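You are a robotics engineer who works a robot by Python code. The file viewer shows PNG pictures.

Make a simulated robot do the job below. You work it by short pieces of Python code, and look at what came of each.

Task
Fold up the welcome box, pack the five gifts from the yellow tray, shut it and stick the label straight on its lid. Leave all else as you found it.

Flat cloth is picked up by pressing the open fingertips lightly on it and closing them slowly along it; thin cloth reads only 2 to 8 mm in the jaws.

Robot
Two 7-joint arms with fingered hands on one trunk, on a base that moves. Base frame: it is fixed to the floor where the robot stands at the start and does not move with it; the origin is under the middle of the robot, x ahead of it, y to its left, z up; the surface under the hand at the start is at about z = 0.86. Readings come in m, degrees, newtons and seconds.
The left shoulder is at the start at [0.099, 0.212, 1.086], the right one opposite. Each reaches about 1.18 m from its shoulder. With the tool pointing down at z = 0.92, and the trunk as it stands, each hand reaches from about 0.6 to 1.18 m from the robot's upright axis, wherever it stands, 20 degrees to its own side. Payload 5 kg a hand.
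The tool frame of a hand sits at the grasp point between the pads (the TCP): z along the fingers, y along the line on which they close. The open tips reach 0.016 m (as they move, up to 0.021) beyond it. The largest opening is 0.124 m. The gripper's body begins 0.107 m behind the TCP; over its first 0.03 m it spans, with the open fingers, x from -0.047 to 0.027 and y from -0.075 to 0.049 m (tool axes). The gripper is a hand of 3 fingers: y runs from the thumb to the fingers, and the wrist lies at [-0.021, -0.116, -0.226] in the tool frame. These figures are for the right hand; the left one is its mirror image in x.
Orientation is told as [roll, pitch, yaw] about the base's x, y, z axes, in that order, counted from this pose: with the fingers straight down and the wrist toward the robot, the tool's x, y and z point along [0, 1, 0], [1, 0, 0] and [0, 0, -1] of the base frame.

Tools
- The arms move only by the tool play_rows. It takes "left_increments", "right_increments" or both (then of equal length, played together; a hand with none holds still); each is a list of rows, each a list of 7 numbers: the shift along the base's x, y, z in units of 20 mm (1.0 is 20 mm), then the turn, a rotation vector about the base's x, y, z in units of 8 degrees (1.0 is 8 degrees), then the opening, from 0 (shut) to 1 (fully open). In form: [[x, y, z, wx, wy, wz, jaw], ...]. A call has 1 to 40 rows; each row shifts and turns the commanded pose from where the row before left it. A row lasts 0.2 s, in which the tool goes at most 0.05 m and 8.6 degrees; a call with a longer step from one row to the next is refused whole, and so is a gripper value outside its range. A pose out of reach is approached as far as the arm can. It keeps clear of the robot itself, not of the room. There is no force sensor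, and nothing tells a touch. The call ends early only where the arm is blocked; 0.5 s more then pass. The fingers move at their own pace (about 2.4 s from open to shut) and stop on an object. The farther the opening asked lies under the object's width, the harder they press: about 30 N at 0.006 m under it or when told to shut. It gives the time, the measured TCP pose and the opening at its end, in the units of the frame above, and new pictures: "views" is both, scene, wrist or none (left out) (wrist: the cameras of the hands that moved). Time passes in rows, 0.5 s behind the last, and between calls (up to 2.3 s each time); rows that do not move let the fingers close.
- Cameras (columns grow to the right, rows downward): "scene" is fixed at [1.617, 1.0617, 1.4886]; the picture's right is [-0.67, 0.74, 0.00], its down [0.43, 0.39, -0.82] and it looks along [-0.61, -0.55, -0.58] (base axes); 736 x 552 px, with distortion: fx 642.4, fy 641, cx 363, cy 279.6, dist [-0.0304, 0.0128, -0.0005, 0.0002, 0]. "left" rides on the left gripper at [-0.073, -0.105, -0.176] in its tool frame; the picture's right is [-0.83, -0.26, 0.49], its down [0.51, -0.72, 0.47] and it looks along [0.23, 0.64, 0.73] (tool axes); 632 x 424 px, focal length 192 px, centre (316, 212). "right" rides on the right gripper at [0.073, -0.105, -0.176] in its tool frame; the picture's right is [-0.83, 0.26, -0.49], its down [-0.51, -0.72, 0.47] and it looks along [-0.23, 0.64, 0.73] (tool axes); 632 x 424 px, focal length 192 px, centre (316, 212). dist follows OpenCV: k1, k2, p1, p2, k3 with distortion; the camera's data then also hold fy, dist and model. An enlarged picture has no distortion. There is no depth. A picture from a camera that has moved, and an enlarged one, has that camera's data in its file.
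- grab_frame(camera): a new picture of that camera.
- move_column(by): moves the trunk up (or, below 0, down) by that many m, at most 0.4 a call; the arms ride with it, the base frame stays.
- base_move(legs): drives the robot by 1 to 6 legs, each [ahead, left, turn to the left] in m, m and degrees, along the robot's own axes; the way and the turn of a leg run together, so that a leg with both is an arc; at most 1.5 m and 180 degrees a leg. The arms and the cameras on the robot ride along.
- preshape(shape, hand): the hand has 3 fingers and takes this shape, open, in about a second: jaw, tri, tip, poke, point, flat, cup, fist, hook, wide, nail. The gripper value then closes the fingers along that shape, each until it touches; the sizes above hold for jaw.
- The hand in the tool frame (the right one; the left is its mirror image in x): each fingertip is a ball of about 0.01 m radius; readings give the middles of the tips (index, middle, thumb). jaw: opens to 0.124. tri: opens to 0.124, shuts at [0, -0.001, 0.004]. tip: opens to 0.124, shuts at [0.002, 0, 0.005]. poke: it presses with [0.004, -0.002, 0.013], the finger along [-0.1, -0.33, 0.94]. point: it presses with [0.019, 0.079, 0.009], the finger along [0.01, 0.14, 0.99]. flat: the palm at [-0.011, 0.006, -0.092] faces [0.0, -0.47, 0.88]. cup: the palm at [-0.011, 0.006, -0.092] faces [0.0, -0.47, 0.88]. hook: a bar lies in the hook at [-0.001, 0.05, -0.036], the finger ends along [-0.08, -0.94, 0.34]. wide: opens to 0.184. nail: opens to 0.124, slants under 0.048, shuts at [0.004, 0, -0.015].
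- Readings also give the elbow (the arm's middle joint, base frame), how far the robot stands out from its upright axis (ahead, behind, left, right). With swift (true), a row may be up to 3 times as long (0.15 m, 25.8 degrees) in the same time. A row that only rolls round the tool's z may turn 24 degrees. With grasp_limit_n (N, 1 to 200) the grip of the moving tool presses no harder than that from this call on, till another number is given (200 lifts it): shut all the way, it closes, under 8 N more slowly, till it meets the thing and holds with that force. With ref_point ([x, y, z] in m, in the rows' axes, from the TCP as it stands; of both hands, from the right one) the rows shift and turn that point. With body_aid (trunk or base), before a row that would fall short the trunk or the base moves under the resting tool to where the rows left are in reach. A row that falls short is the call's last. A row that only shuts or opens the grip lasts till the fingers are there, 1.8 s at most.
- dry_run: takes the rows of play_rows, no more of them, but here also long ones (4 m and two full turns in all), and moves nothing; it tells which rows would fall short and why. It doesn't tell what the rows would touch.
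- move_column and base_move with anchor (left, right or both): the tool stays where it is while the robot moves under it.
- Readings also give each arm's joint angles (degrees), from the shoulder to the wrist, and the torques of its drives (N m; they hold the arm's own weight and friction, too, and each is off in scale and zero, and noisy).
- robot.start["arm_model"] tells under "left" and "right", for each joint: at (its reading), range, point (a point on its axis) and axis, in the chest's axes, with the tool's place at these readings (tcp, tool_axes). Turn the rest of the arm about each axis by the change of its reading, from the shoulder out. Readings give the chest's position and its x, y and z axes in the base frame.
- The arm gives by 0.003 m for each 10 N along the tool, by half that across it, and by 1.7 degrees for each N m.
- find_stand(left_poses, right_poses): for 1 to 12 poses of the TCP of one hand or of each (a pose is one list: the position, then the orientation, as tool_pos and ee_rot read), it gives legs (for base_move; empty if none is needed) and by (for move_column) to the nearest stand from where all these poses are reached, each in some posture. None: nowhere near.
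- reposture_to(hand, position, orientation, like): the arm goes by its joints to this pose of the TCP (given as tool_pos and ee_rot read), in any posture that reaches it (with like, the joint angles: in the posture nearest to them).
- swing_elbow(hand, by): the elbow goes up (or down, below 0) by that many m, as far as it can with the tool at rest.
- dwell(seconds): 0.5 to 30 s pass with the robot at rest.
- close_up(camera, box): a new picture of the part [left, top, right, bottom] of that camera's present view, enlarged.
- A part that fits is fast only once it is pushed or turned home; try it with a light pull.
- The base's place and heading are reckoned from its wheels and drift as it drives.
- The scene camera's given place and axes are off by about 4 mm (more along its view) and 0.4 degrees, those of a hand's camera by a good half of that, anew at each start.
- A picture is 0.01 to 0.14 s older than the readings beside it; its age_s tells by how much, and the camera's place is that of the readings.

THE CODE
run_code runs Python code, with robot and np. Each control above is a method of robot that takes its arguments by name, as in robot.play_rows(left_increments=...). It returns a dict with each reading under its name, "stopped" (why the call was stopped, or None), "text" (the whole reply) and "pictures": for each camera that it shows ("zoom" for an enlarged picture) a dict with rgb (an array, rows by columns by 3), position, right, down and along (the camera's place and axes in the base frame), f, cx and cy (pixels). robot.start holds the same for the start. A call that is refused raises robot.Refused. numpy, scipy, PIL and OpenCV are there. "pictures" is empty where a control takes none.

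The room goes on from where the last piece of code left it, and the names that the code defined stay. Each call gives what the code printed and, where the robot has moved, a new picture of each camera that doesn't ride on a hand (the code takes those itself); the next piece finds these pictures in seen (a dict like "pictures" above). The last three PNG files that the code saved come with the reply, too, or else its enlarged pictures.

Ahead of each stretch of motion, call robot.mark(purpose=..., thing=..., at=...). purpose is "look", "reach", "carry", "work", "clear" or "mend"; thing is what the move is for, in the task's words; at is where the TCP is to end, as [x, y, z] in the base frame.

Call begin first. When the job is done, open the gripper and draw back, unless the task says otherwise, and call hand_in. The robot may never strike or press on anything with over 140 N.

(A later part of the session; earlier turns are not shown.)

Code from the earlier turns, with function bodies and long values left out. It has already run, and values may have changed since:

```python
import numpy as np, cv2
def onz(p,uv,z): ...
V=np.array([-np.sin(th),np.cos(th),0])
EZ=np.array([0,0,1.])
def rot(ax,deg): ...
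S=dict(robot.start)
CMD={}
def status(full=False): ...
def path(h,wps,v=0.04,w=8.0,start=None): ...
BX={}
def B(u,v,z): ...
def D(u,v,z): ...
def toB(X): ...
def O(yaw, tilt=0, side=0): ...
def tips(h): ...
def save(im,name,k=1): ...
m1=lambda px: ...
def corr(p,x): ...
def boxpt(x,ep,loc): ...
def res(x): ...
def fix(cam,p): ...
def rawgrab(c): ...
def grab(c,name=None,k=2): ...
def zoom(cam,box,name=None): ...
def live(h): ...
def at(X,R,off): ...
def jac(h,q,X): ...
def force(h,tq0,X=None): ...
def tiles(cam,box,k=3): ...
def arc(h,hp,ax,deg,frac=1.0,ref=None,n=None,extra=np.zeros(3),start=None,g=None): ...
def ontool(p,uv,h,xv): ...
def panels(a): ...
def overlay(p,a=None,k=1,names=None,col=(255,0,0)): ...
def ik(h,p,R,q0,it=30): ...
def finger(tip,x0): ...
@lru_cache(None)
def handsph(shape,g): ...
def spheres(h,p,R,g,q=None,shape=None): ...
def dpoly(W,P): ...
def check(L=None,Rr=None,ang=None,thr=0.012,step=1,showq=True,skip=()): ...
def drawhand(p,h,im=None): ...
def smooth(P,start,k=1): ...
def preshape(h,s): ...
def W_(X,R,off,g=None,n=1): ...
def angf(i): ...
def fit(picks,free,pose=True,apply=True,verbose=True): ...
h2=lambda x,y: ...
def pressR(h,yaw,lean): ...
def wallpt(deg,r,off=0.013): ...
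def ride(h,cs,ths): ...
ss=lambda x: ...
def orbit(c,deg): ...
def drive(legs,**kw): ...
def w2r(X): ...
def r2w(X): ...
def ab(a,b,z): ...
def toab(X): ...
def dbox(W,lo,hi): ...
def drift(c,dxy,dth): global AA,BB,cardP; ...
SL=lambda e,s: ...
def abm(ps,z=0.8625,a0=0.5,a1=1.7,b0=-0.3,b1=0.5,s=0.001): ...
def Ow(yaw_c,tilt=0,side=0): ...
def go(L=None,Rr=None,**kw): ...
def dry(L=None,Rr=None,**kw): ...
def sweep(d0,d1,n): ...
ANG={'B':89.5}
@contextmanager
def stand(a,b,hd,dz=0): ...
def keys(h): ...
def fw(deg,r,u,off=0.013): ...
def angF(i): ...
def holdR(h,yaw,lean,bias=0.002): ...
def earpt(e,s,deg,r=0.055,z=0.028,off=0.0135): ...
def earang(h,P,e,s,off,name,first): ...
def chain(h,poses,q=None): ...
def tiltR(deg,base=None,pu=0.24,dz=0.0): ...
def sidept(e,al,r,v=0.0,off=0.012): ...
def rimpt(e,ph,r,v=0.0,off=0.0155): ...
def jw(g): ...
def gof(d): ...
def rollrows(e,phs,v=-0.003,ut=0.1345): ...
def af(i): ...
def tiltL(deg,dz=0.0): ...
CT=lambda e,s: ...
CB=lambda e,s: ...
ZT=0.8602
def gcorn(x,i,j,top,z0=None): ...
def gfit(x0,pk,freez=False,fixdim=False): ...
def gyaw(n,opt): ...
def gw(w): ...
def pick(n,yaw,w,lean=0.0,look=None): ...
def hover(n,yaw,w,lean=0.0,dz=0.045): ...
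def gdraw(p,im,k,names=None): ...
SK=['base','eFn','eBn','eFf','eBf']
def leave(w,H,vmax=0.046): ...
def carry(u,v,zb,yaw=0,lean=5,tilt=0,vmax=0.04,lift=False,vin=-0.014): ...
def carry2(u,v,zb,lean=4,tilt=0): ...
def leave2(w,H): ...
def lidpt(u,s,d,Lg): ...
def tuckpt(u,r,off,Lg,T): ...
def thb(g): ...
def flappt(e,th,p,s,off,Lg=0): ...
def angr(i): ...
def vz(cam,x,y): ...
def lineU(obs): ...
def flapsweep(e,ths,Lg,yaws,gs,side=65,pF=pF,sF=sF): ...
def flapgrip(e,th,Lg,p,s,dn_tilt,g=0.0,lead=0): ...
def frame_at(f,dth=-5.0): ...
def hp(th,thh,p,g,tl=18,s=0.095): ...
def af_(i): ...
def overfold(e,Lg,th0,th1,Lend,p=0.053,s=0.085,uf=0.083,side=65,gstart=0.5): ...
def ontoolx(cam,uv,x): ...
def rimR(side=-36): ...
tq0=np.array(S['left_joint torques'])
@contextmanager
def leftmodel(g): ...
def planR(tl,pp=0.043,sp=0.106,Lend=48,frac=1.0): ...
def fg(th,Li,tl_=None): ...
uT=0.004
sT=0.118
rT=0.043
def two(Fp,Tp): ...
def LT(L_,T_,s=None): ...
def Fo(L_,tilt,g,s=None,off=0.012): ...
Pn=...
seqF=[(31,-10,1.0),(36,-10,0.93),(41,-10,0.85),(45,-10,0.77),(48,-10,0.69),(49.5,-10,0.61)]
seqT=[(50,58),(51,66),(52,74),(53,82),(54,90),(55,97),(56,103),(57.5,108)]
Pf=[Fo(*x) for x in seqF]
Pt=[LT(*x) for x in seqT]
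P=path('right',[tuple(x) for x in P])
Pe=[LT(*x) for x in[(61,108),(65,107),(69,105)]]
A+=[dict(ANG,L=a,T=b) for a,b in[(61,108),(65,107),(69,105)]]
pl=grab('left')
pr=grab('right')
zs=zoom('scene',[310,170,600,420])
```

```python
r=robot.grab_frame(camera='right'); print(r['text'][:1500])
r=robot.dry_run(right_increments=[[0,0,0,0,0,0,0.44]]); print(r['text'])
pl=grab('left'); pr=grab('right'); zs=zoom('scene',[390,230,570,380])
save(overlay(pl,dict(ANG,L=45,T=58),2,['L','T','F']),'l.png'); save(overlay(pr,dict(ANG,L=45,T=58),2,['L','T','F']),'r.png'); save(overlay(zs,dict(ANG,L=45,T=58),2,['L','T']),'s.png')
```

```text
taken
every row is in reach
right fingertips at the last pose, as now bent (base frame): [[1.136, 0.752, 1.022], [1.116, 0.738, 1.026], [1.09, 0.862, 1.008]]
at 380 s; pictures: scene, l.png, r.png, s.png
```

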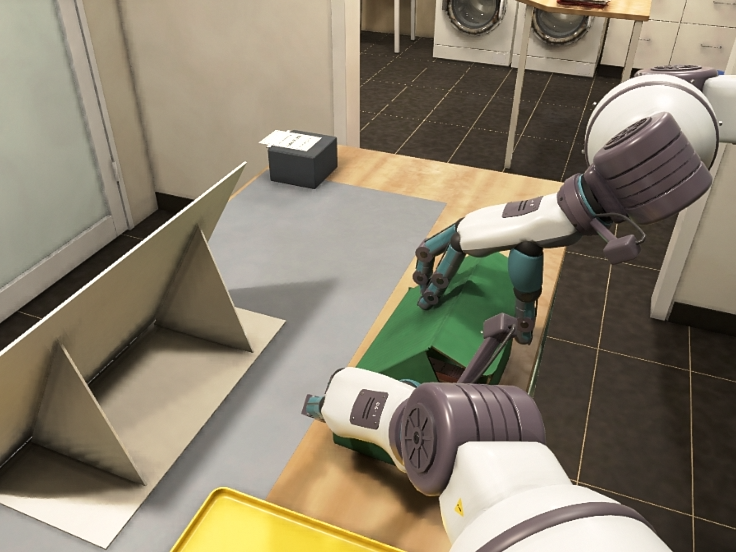

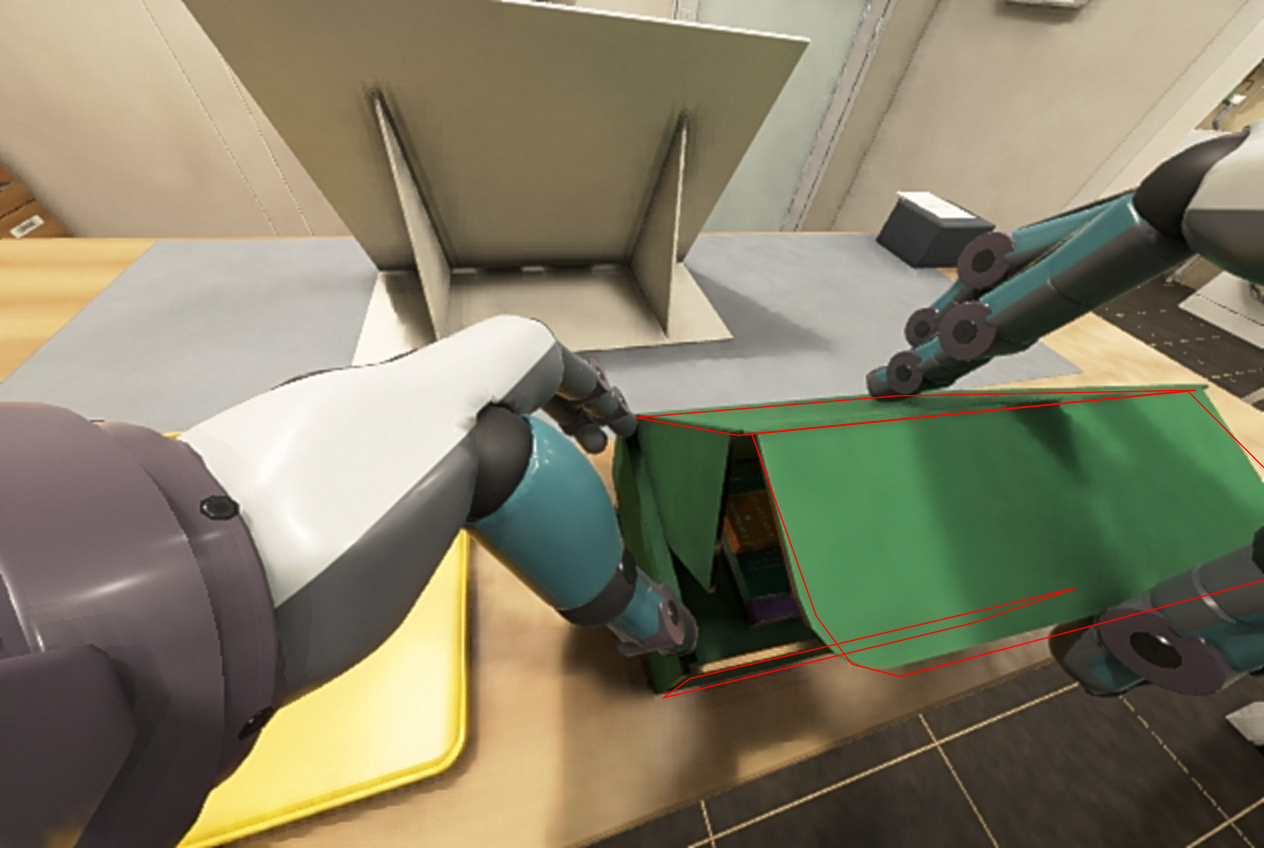

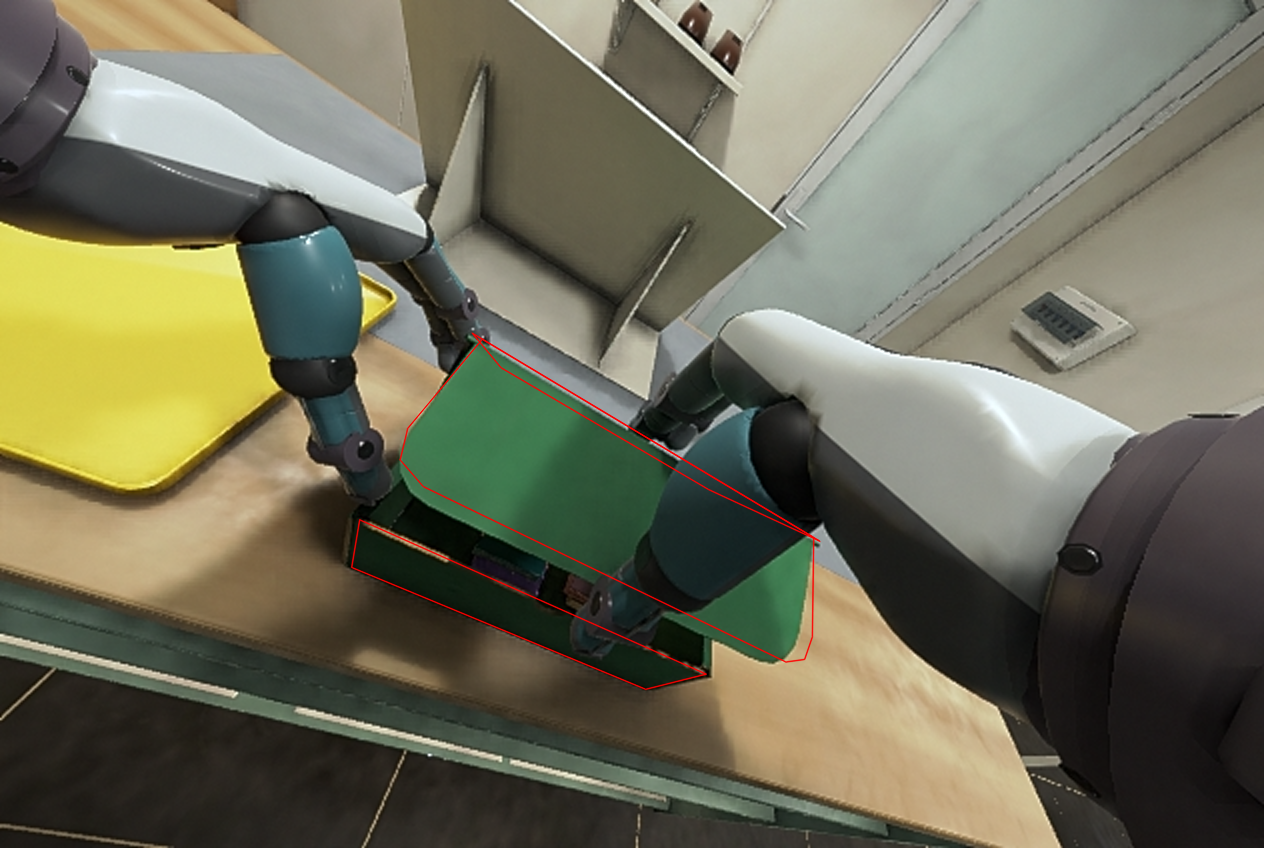

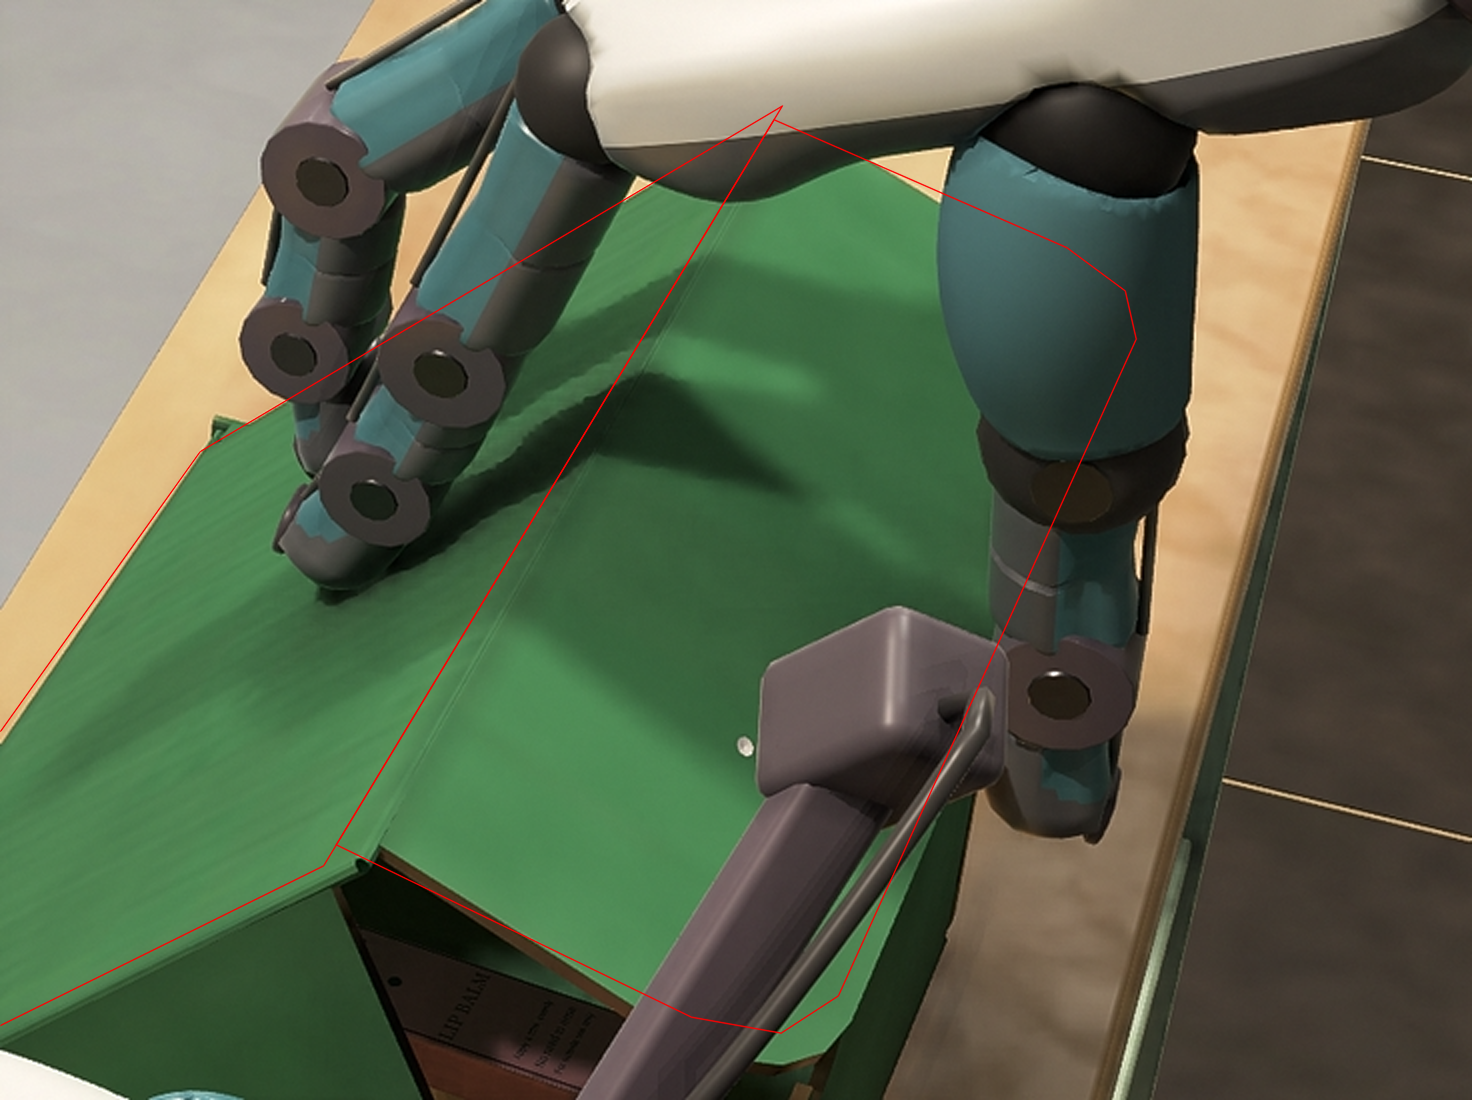

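```python
gT=0.40; w2=2*(0.0105+0.0615*gT)
def LTf(L_,T_,r=rT,tmin=-10,off=0.012,gap=0.0):
    t=np.radians(T_); dd=r*np.sin(t)-0.012*np.cos(t)+0.012+gap
    tilt=max(tmin,L_-90+np.degrees(np.arcsin(dd/w2))); R=O(90,tilt)
    return [at(tuckpt(uT,r,off,L_,T_),R,[0,-w2/2,0.004]),R,gT]
p,R,_=CMD['right']; Fp=p+R@jw(0.88)
H=LTf(28,58,r=0.046,off=0.026)
R1=O(90,0); R2=O(90,-7)
P1=[[p,R,0.97],[at(Fp+D(0,0.003,0.010),R1,jw(0.97)),R1,0.97],[at(Fp+D(0,0.012,0.032),R2,jw(0.97)),R2,0.97],[at(Fp+D(0,0.016,0.058),H[1],jw(0.97)),H[1],0.93]]
P1+=path('right',[(H[0],H[1],0.8,2)],start=P1[-1])+[[H[0],H[1],gT]]
seqT=[(29,58),(34,60),(39,62),(44,65),(48,69),(50.5,75),(52,82),(53.5,89),(55,96),(56.5,102),(58,107)]
Pt=[LTf(a,b,r=np.interp(b,[58,107],[0.045,0.043])) for a,b in seqT]
print([round(np.degrees(np.arctan2(x[1][2,1],x[1][:,1]@V))) for x in Pt],[toB(x[0]).round(3) for x in P1])
A=[dict(ANG,L=a,T=b) for a,b in[(46,60),(42,58),(33,58),(29,58),(29,58),(29,58),(29,58)]+seqT]
with leftmodel(0.85): check(None,P1+Pt,lambda i:A[i],thr=0.012,skip=SK+['Sn','Rn','In','dn','B'])
dry(None,P1+Pt)
```

```text
[-10, -10, -10, -3, 3, 8, 12, 16, 19, 20, 22] [array([ 0.004, -0.045,  0.161]), array([ 0.004, -0.048,  0.18 ]), array([ 0.004, -0.038,  0.21 ]), array([ 0.004, -0.033,  0.24 ]), array([ 0.004, -0.017,  0.242]), array([ 0.004, -0.001,  0.244]), array([ 0.004, -0.001,  0.244])]
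('left', 'F') rows 0-17 min 7 mm at 0 th2 ['th2']
('left', 'L') rows 0-17 min -0 mm at 17 idx3 ['idx3']
('right', 'L') rows 0-17 min -2 mm at 10 mid3 ['mid3']
('right', 'T') rows 0-17 min 0 mm at 7 th2 ['th1', 'th2']
right 18 q [ 96.  33. -84. 130.  15. -99.  88.] elbowB [ 0.4661 -0.2137  0.2663]
every row is in reach
at 380 s; pictures: scene
```

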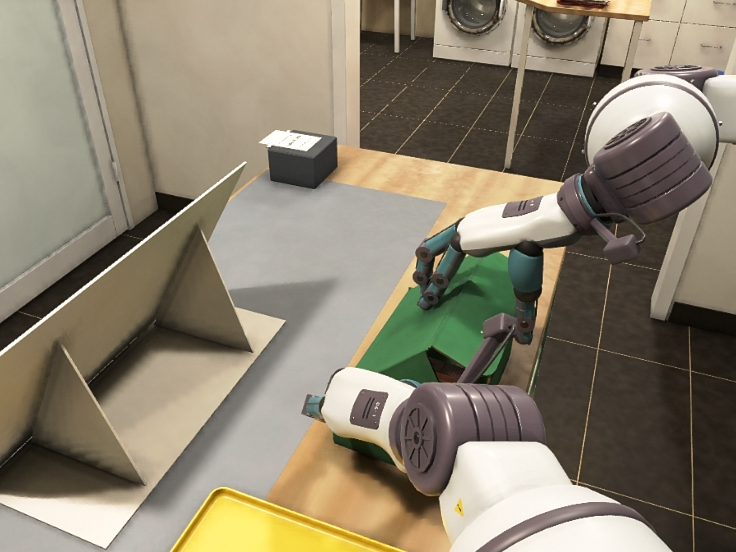

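```python
robot.mark(purpose='mend',thing='welcome box (tuck flap)',at=[float(x) for x in P1[-1][0]])
go(None,P1); status(True); print(toB(tips('right')))
ANG.update(L=29,T=58)
pl=grab('left'); pr=grab('right'); zs=zoom('scene',[310,120,600,420])
save(overlay(pl,None,2,['L','T','F']),'l.png'); save(overlay(zs,None,2,['L','T']),'s.png')
```

```text
every row is in reach
t 387.9 stopped None
left [1.2525 0.8039 0.9488] [-36.    2.2 -67.8] w 0.1046 err mm [ 3.6 -0.2  0.6] deg [ 0.4  0.2 -0.1]
   q [86.3, 62.8, -73.2, 116.5, 58.4, -41.7, 74.1] elb [1.5495, 1.3553, 1.1531]
   tips [[-0.0084, 0.0622, 0.0053], [0.015, 0.0624, 0.0053], [-0.0002, -0.0644, 0.0025]] tq [30.62, 12.29, 19.93, 8.92, 0.06, 1.07, -0.35]
right [1.125  0.7622 1.1051] [  0.   10.2 -71.1] w 0.0476 err mm [ 0.9 -0.3  1.3] deg [0.2 0.1 0. ]
   q [107.8, 28.9, -70.8, 108.6, 62.0, -100.6, 73.8] elb [0.6551, 0.7912, 1.218]
   tips [[0.0091, 0.0337, 0.0048], [-0.016, 0.0335, 0.0048], [-0.0002, -0.0353, 0.0031]] tq [25.56, 2.02, 20.75, -0.58, -0.76, -0.39, -0.01]
[[-0.0059  0.0318  0.2342]
 [ 0.0192  0.0316  0.2342]
 [ 0.0035 -0.0358  0.2481]]
at 388 s; pictures: scene, l.png, s.png
```

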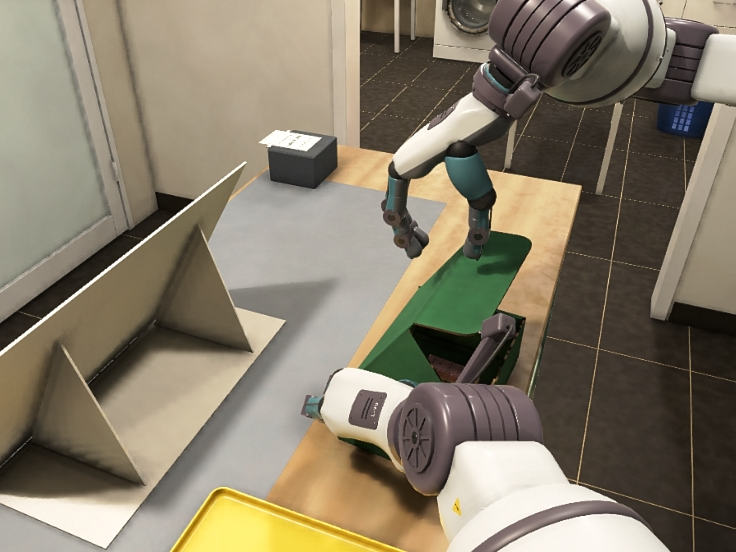

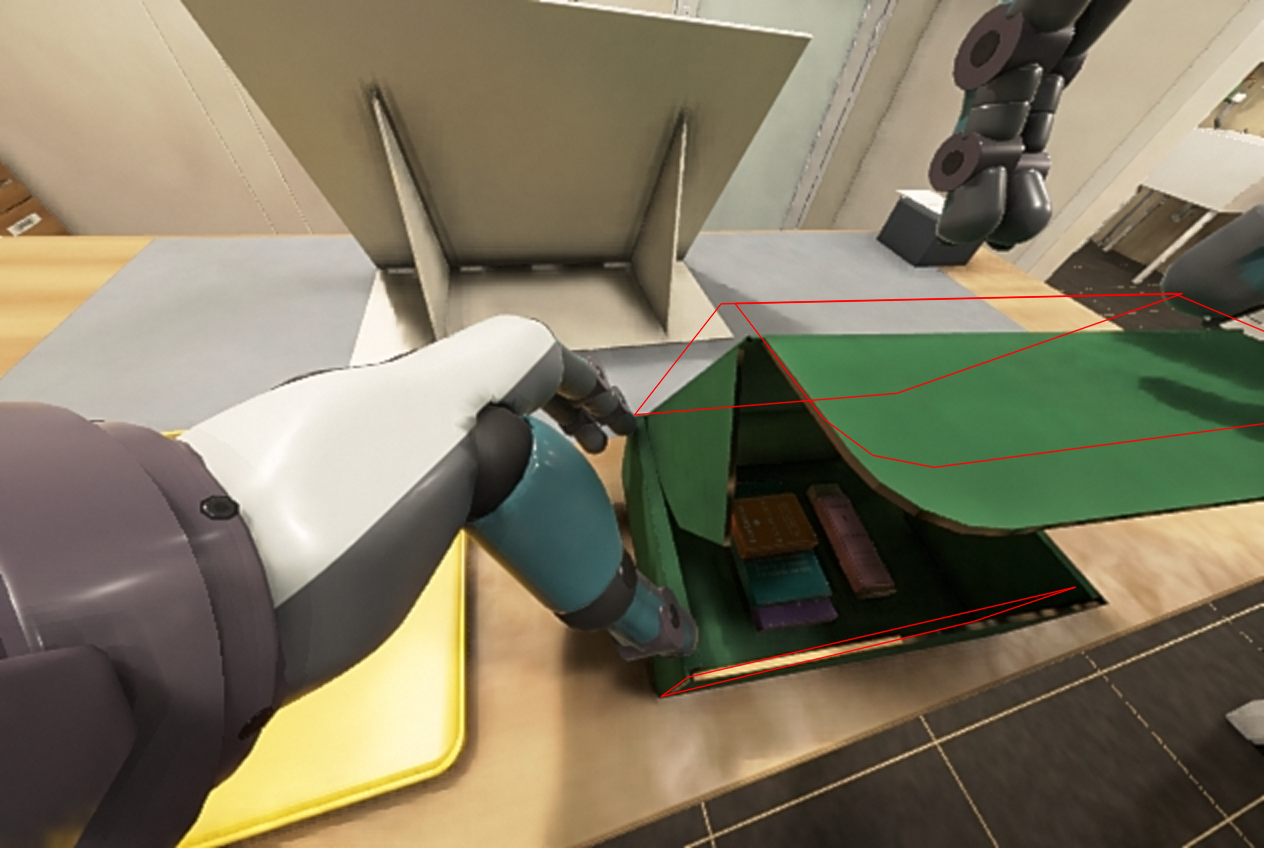

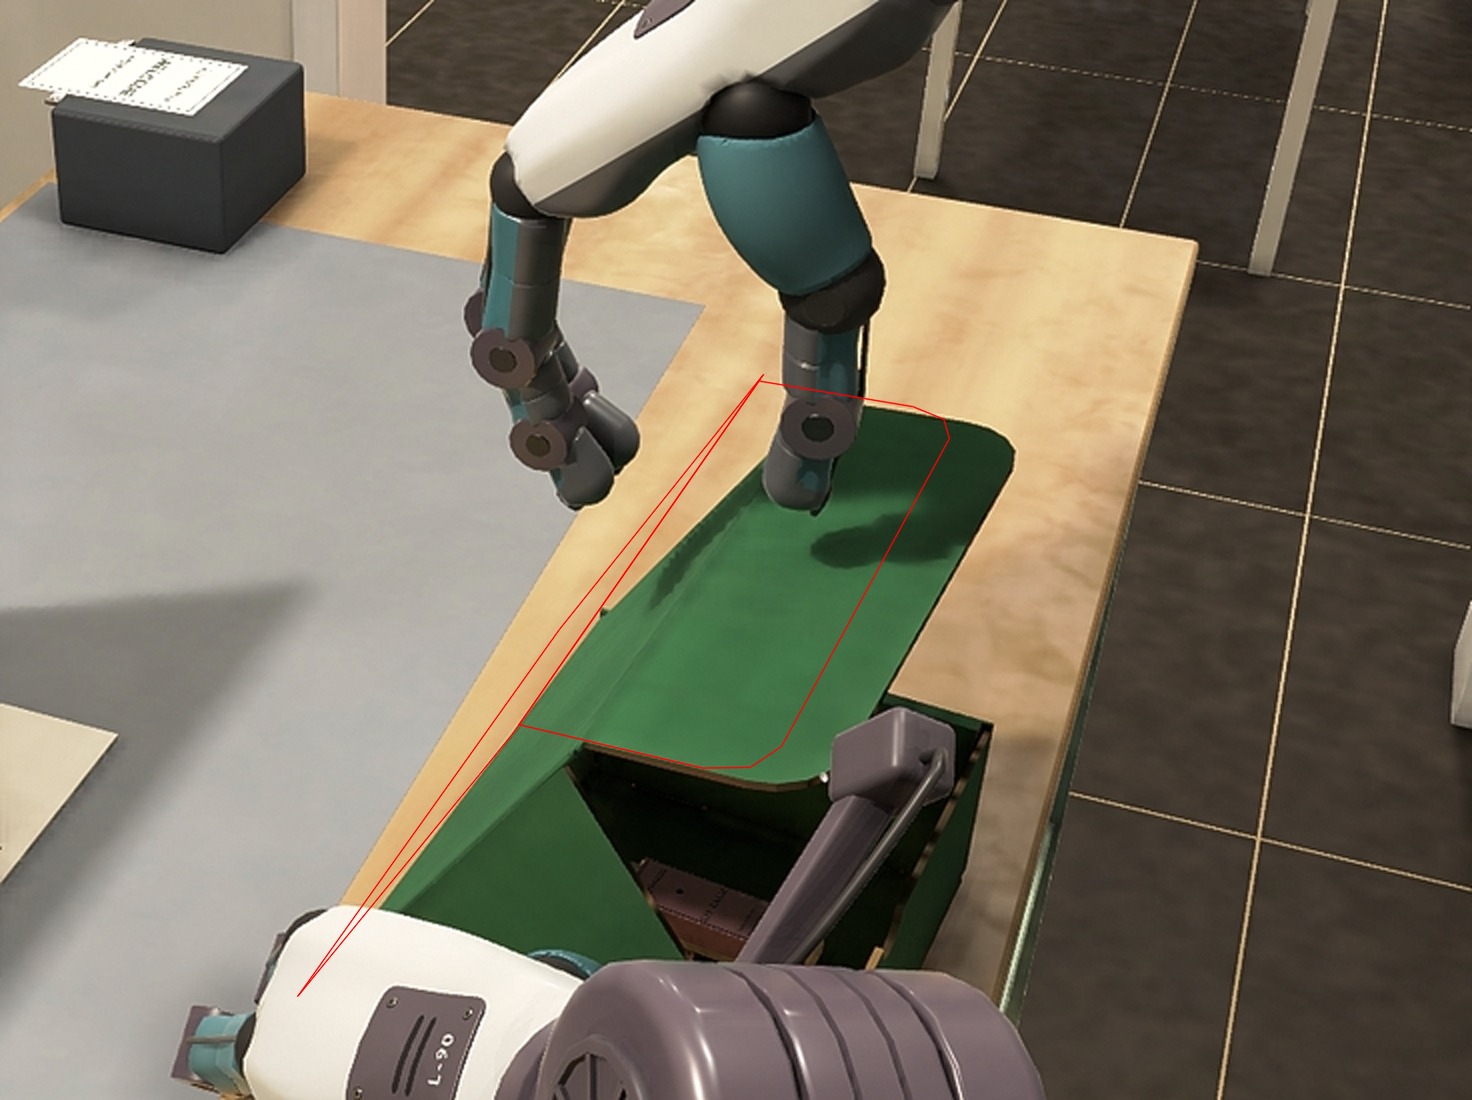

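```python
zl=zoom('left',[270,150,460,360]); save(zl['rgb'],'l.png',2); save(overlay(pr,None,2,['F']),'r.png')
ps=grab('scene'); z3=zoom('scene',[300,380,420,480]); save(z3['rgb'],'s.png',1); print(toB(tips('left')))
```

```text
[[-0.1246  0.0639  0.0869]
 [-0.1435  0.0624  0.0731]
 [-0.1255 -0.063   0.0892]]
at 388 s; pictures: l.png, r.png, s.png
```

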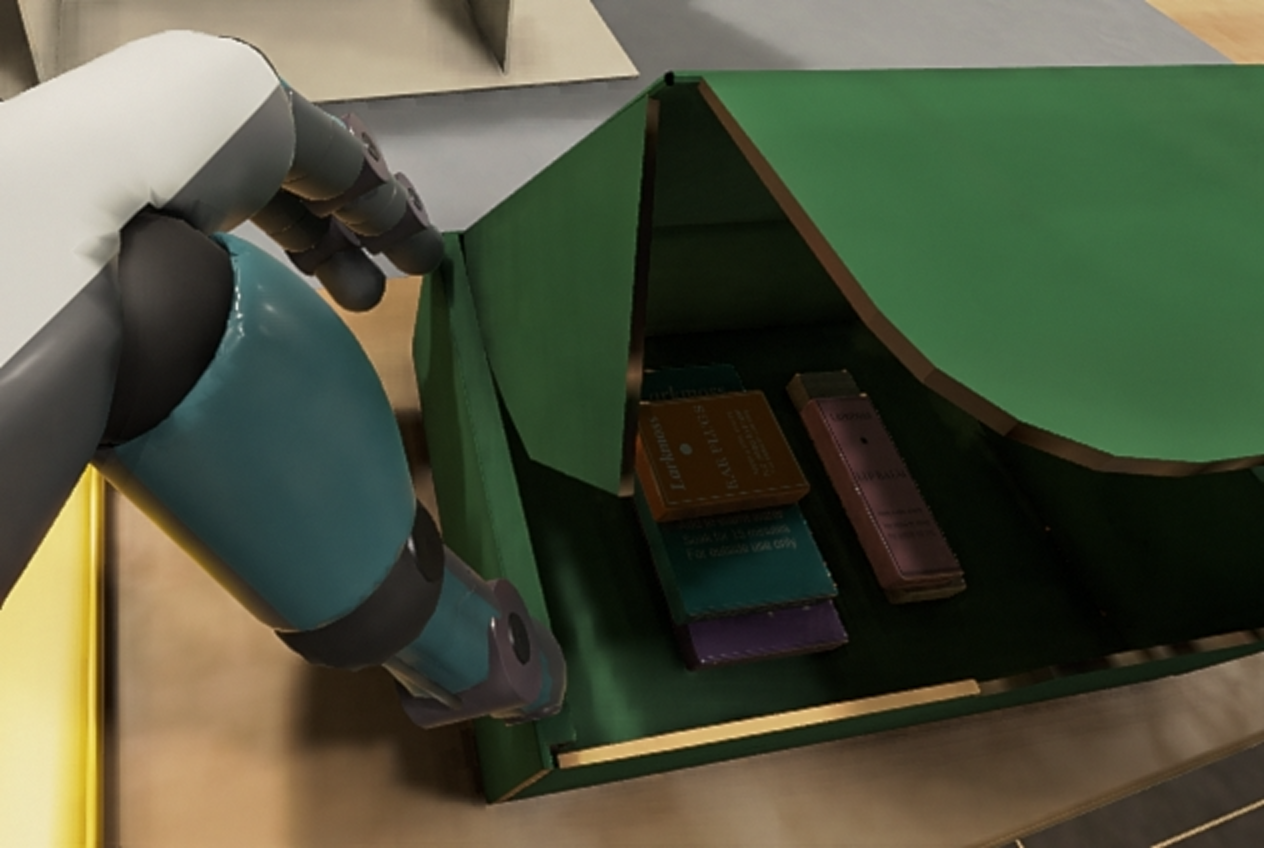

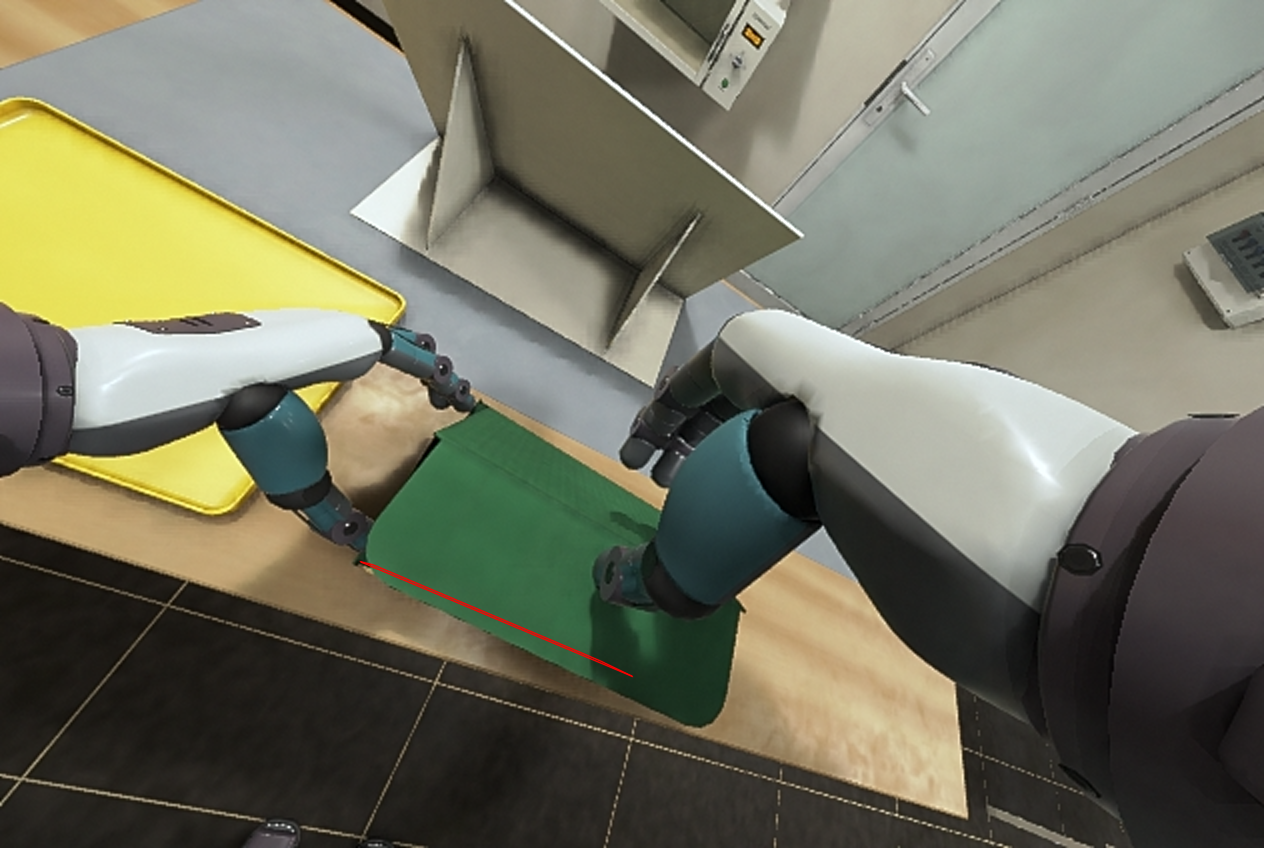

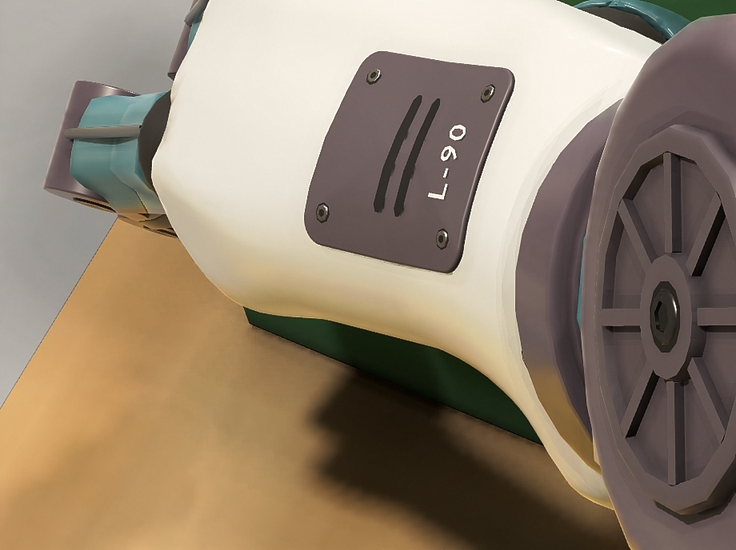

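```python
fit([(zl,CB(-1,-1),0,h2(490,802)),(zl,CT(-1,-1),0,h2(552,766)),(zl,CT(-1,1),0,h2(440,234)),(zl,CB(-1,1),0,h2(413,357)),(zl,'L',3,h2(669,79)),(pl,CT(1,-1),0,h2(1108,603)),
     (zs,CT(1,-1),0,h2(993,724)),(zs,CT(1,1),0,h2(602,609)),(zs,'L',3,h2(575,757)),(z3,CB(-1,1),0,np.array([247,323])),(pr,'L',3,h2(434,434)),(pr,'L',2,h2(745,609)),(pr,CT(-1,1),0,h2(477,400)),(pr,CT(-1,-1),0,h2(356,562))],['L'])
print(BX,toab(B(.1235,-.081,0)),toab(B(-.1235,-.081,0)),toB(tips('left')),toB(tips('right')))
hg,r1=lineU([(zl,705,80),(pl,1230,332),(zs,586,745),(zs,720,520),(pr,440,432),(pr,740,603)])
tp,r2=lineU([(zl,1230,467),(pl,1260,500),(zs,1008,480),(zs,880,712),(pr,400,595),(pr,680,720)])
dl=hg-[0.0795,0.0815]; dt=tp-hg; Lg=np.degrees(np.arctan2(-dl[0],dl[1])); print(hg,r1,tp,r2,'L',Lg,np.linalg.norm(dl),'T',np.degrees(np.arctan2(-dt[0],dt[1]))-Lg,np.linalg.norm(dt))
for nm,uv,z in(('outer front',(552,766),0.083),('outer back',(440,234),0.083),('inner mid',(520,500),0.083),('outer mid',(490,500),0.083)): print(nm,toB(onz(zl,h2(*uv),ZT+z)))
for nm,uv,z in(('thumb',(522,672),0.0892),('idx',(417,250),0.0869)): print(nm,toB(onz(zl,h2(*uv),ZT+z)))
```

```text
dxy,dth [-7.4  3.8 -2. ] {'L': 34.6} res mm [-0.2  2.7 -0.9  1.5 -2.9 -0.9 -0.3  1.  -0.9  3.2  0.6  0.1 -0.1 -1.   0.3 -1.4 -2.4  0.3 -1.2  0.3  2.6  0.4  0.4 -0.2  4.3 -1.4 -0.8  1.4]
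{'c': array([1.1209, 0.7666, 0.8602]), 'th': np.float64(-163.16065364033392)} [1.1587 0.3915 0.8602] [1.4045 0.3673 0.8602] [[-0.1327  0.0652  0.0869]
 [-0.1516  0.0631  0.0731]
 [-0.1292 -0.0616  0.0892]] [[-0.0129  0.0373  0.2342]
 [ 0.0122  0.038   0.2342]
 [-0.0012 -0.0299  0.2481]]
[-0.0041  0.2119] [-0.3  0.2  4.  -3.5 -0.3 -0.1] [-0.078   0.2202] [-1.4 -1.3  0.8  2.   0.7 -0.7] L 32.65333745917297 0.15490687921345594 T 50.95736422755805 0.07440797407019564
outer front [-0.1222 -0.0786  0.083 ]
outer back [-0.1207  0.0788  0.083 ]
inner mid [-0.115  -0.0183  0.083 ]
outer mid [-0.1232 -0.0173  0.083 ]
thumb [-0.1259 -0.0606  0.0892]
idx [-0.1306  0.0689  0.0869]
at 388 s; pictures: none, as the robot has not moved
```

```python
ANG.update(L=33,T=51)
p,R,g=CMD['left']; Rn_=rot(EZ,-2.3)@R; pn=p+D(0.0068,0,0)
LL=path('left',[(p+D(0.001,0,0.009),Rn_,g,1),(pn+EZ*0.009,Rn_,g,1),(pn-EZ*0.001,Rn_,g,2)])
uT=0.002
H0=LTf(33,51,r=0.047,off=0.016)
RR=path('right',[(H0[0],H0[1],gT,4)])
robot.mark(purpose='mend',thing='welcome box (hold its left rim)',at=[float(x) for x in LL[-1][0]])
go(LL,RR); status(True); print(toB(tips('left')),force('left',tq0),toB(tips('right')))
zl=zoom('left',[270,150,460,360]); save(zl['rgb'],'l.png',2)
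zs=zoom('scene',[310,120,600,420]); save(overlay(zs,None,2,['L','T','Sf']),'s.png')
```

```text
every row is in reach
t 389.2 stopped None
left [1.247  0.8002 0.9527] [-36.4   2.2 -70.2] w 0.1054 err mm [ 4.6 -2.   5.5] deg [ 0.3  0.6 -0.2]
   q [86.7, 62.2, -73.3, 115.6, 61.5, -40.9, 70.3] elb [1.551, 1.3479, 1.1513]
   tips [[-0.0084, 0.0622, 0.0053], [0.015, 0.0624, 0.0053], [-0.0018, -0.0642, 0.0042]] tq [28.01, 11.46, 16.74, 9.0, 0.2, 0.32, -0.62]
right [1.113  0.7781 1.0884] [  0.1  10.  -73.2] w 0.0482 err mm [-2.  -0.9 -0.3] deg [ 0.  -0.1 -0.1]
   q [107.0, 30.0, -71.8, 112.1, 61.2, -101.5, 78.3] elb [0.6479, 0.793, 1.2123]
   tips [[0.0091, 0.0337, 0.0048], [-0.016, 0.0335, 0.0048], [-0.0003, -0.0361, 0.0039]] tq [24.82, 1.54, 21.22, -1.04, -0.74, -0.44, -0.24]
[[-0.1238  0.067   0.0908]
 [-0.1426  0.0656  0.0769]
 [-0.1232 -0.0596  0.0927]] [-2.7  0.9  8.5] [[-0.0049  0.019   0.2176]
 [ 0.0202  0.0188  0.2176]
 [ 0.0045 -0.0496  0.2306]]
at 389 s; pictures: scene, l.png, s.png
```

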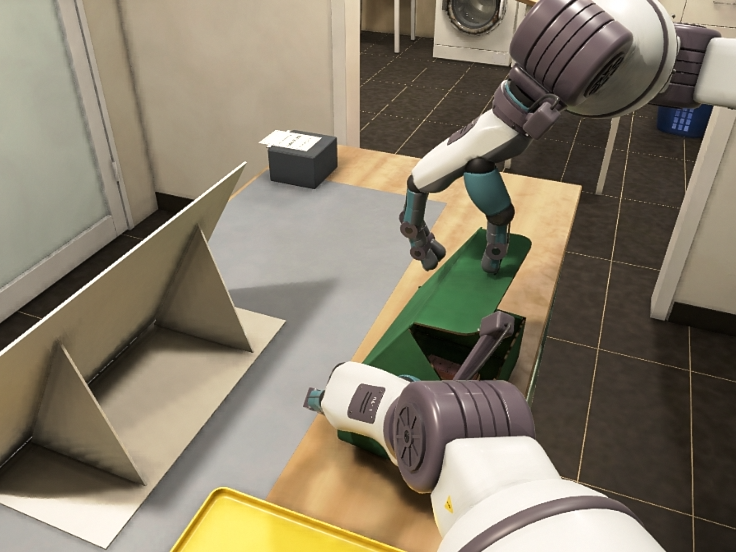

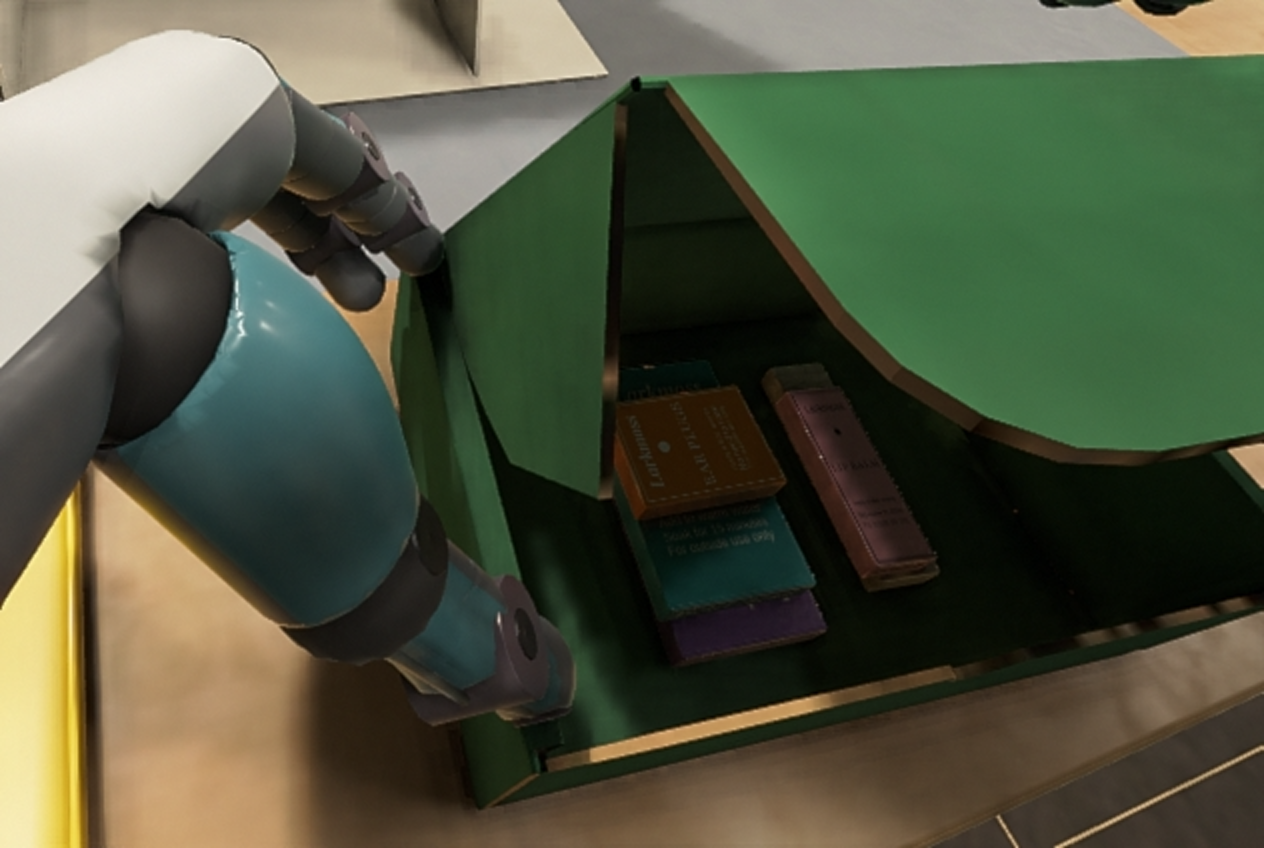

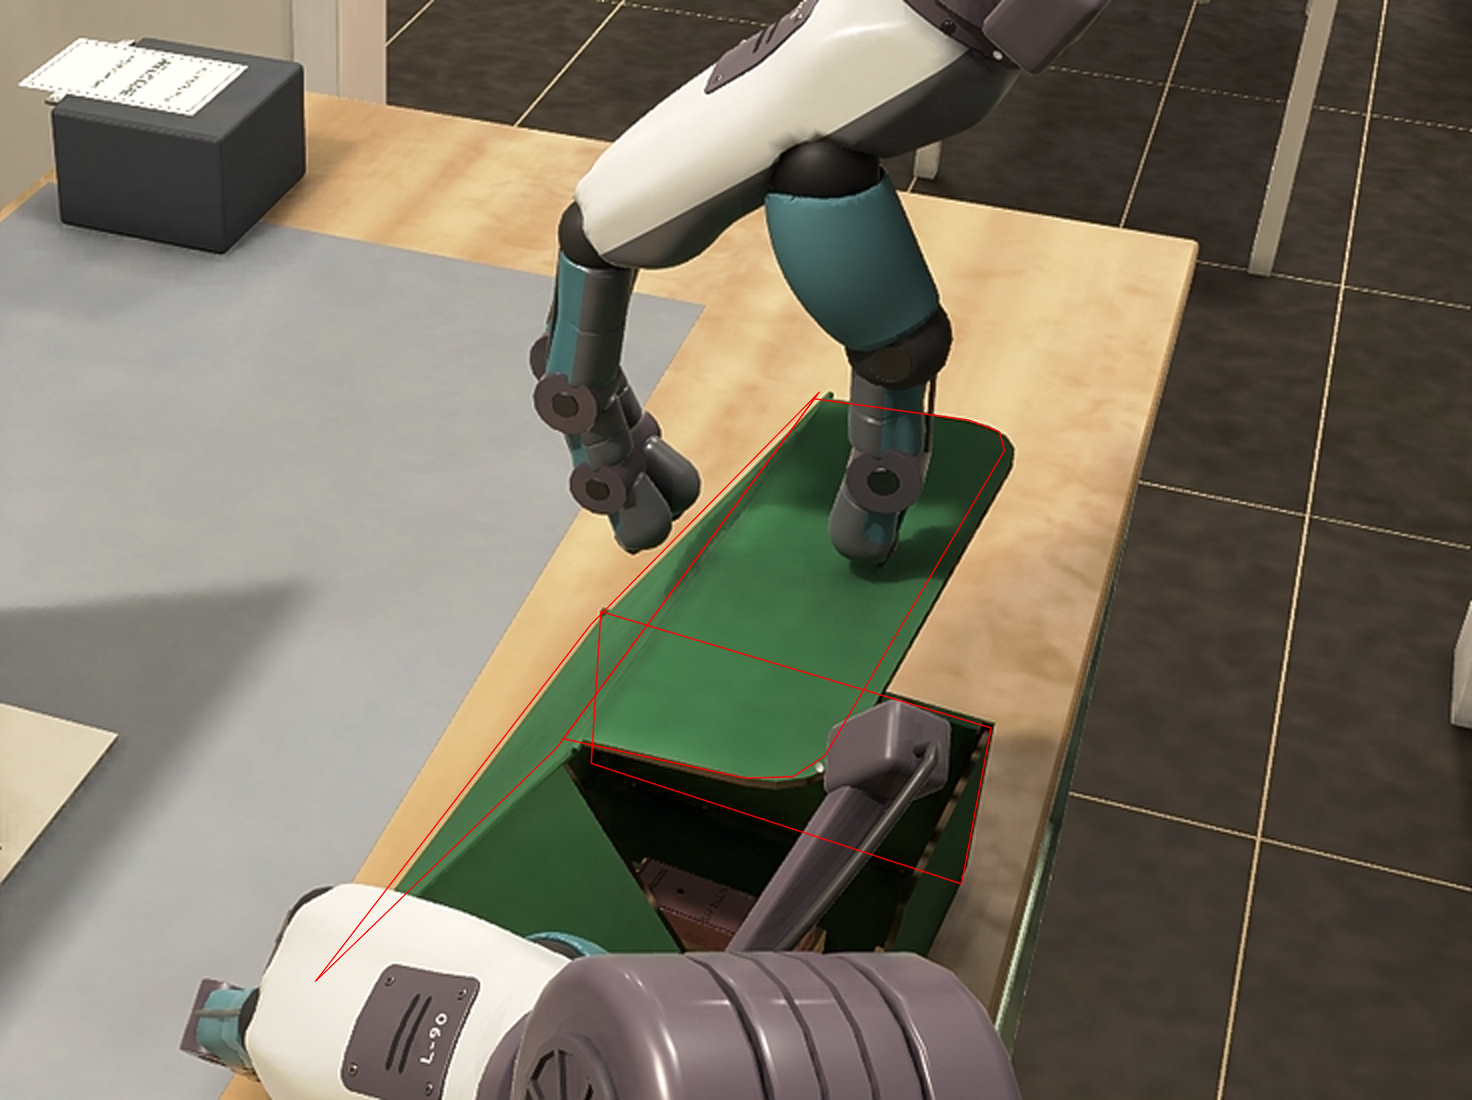

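```python
seqT=[(35,52),(39,55),(43,59),(46,64),(48,70),(49.5,77),(51,84),(52.5,91),(54,97),(55.5,103)]
Pt=[LTf(a,b,r=np.interp(b,[52,107],[0.048,0.046])) for a,b in seqT]
print([round(np.degrees(np.arctan2(x[1][2,1],x[1][:,1]@V))) for x in Pt])
Pt=path('right',[tuple(x) for x in Pt])
tqr=np.array(S['right_joint torques'])
robot.mark(purpose='work',thing='welcome box (lid and tuck flap)',at=[float(x) for x in Pt[-1][0]])
go(None,Pt); status(True); print(toB(tips('right')),force('left',tq0))
ANG.update(L=55.5,T=103)
pl=grab('left'); pr=grab('right'); zs=zoom('scene',[330,220,570,420])
save(overlay(pl,None,2,['L','T','F']),'l.png'); save(overlay(pr,None,2,['L','T','F']),'r.png'); save(overlay(zs,None,2,['L','T','Sf']),'s.png')
```

```text
[-10, -10, -5, 1, 6, 11, 16, 19, 22, 24]
every row is in reach
t 391.7 stopped None
left [1.2472 0.8016 0.9519] [-36.3   2.2 -70. ] w 0.1072 err mm [ 4.8 -0.6  4.7] deg [ 0.3  0.5 -0. ]
   q [86.8, 62.3, -73.2, 115.9, 61.2, -41.0, 70.6] elb [1.549, 1.3515, 1.149]
   tips [[-0.0074, 0.0626, 0.0046], [0.015, 0.0624, 0.0053], [0.0009, -0.064, 0.0043]] tq [28.78, 11.74, 17.14, 7.59, 0.13, 0.38, -0.59]
right [1.1066 0.8115 1.0104] [  0.  -23.5 -72.8] w 0.0494 err mm [0.4 3.3 2.8] deg [0.2 0.1 0.4]
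   q [101.7, 32.3, -90.0, 131.5, 16.3, -102.0, 94.3] elb [0.6252, 0.8022, 1.1631]
   tips [[0.0091, 0.0337, 0.0048], [-0.016, 0.0335, 0.0048], [-0.0005, -0.0376, 0.0045]] tq [20.33, 3.61, 17.32, -0.27, -1.46, -0.72, 0.03]
[[-0.0087 -0.0144  0.1592]
 [ 0.0164 -0.0144  0.1592]
 [ 0.0014 -0.0798  0.1311]] [-2.3  0.   8.2]
at 392 s; pictures: scene, l.png, r.png, s.png
```

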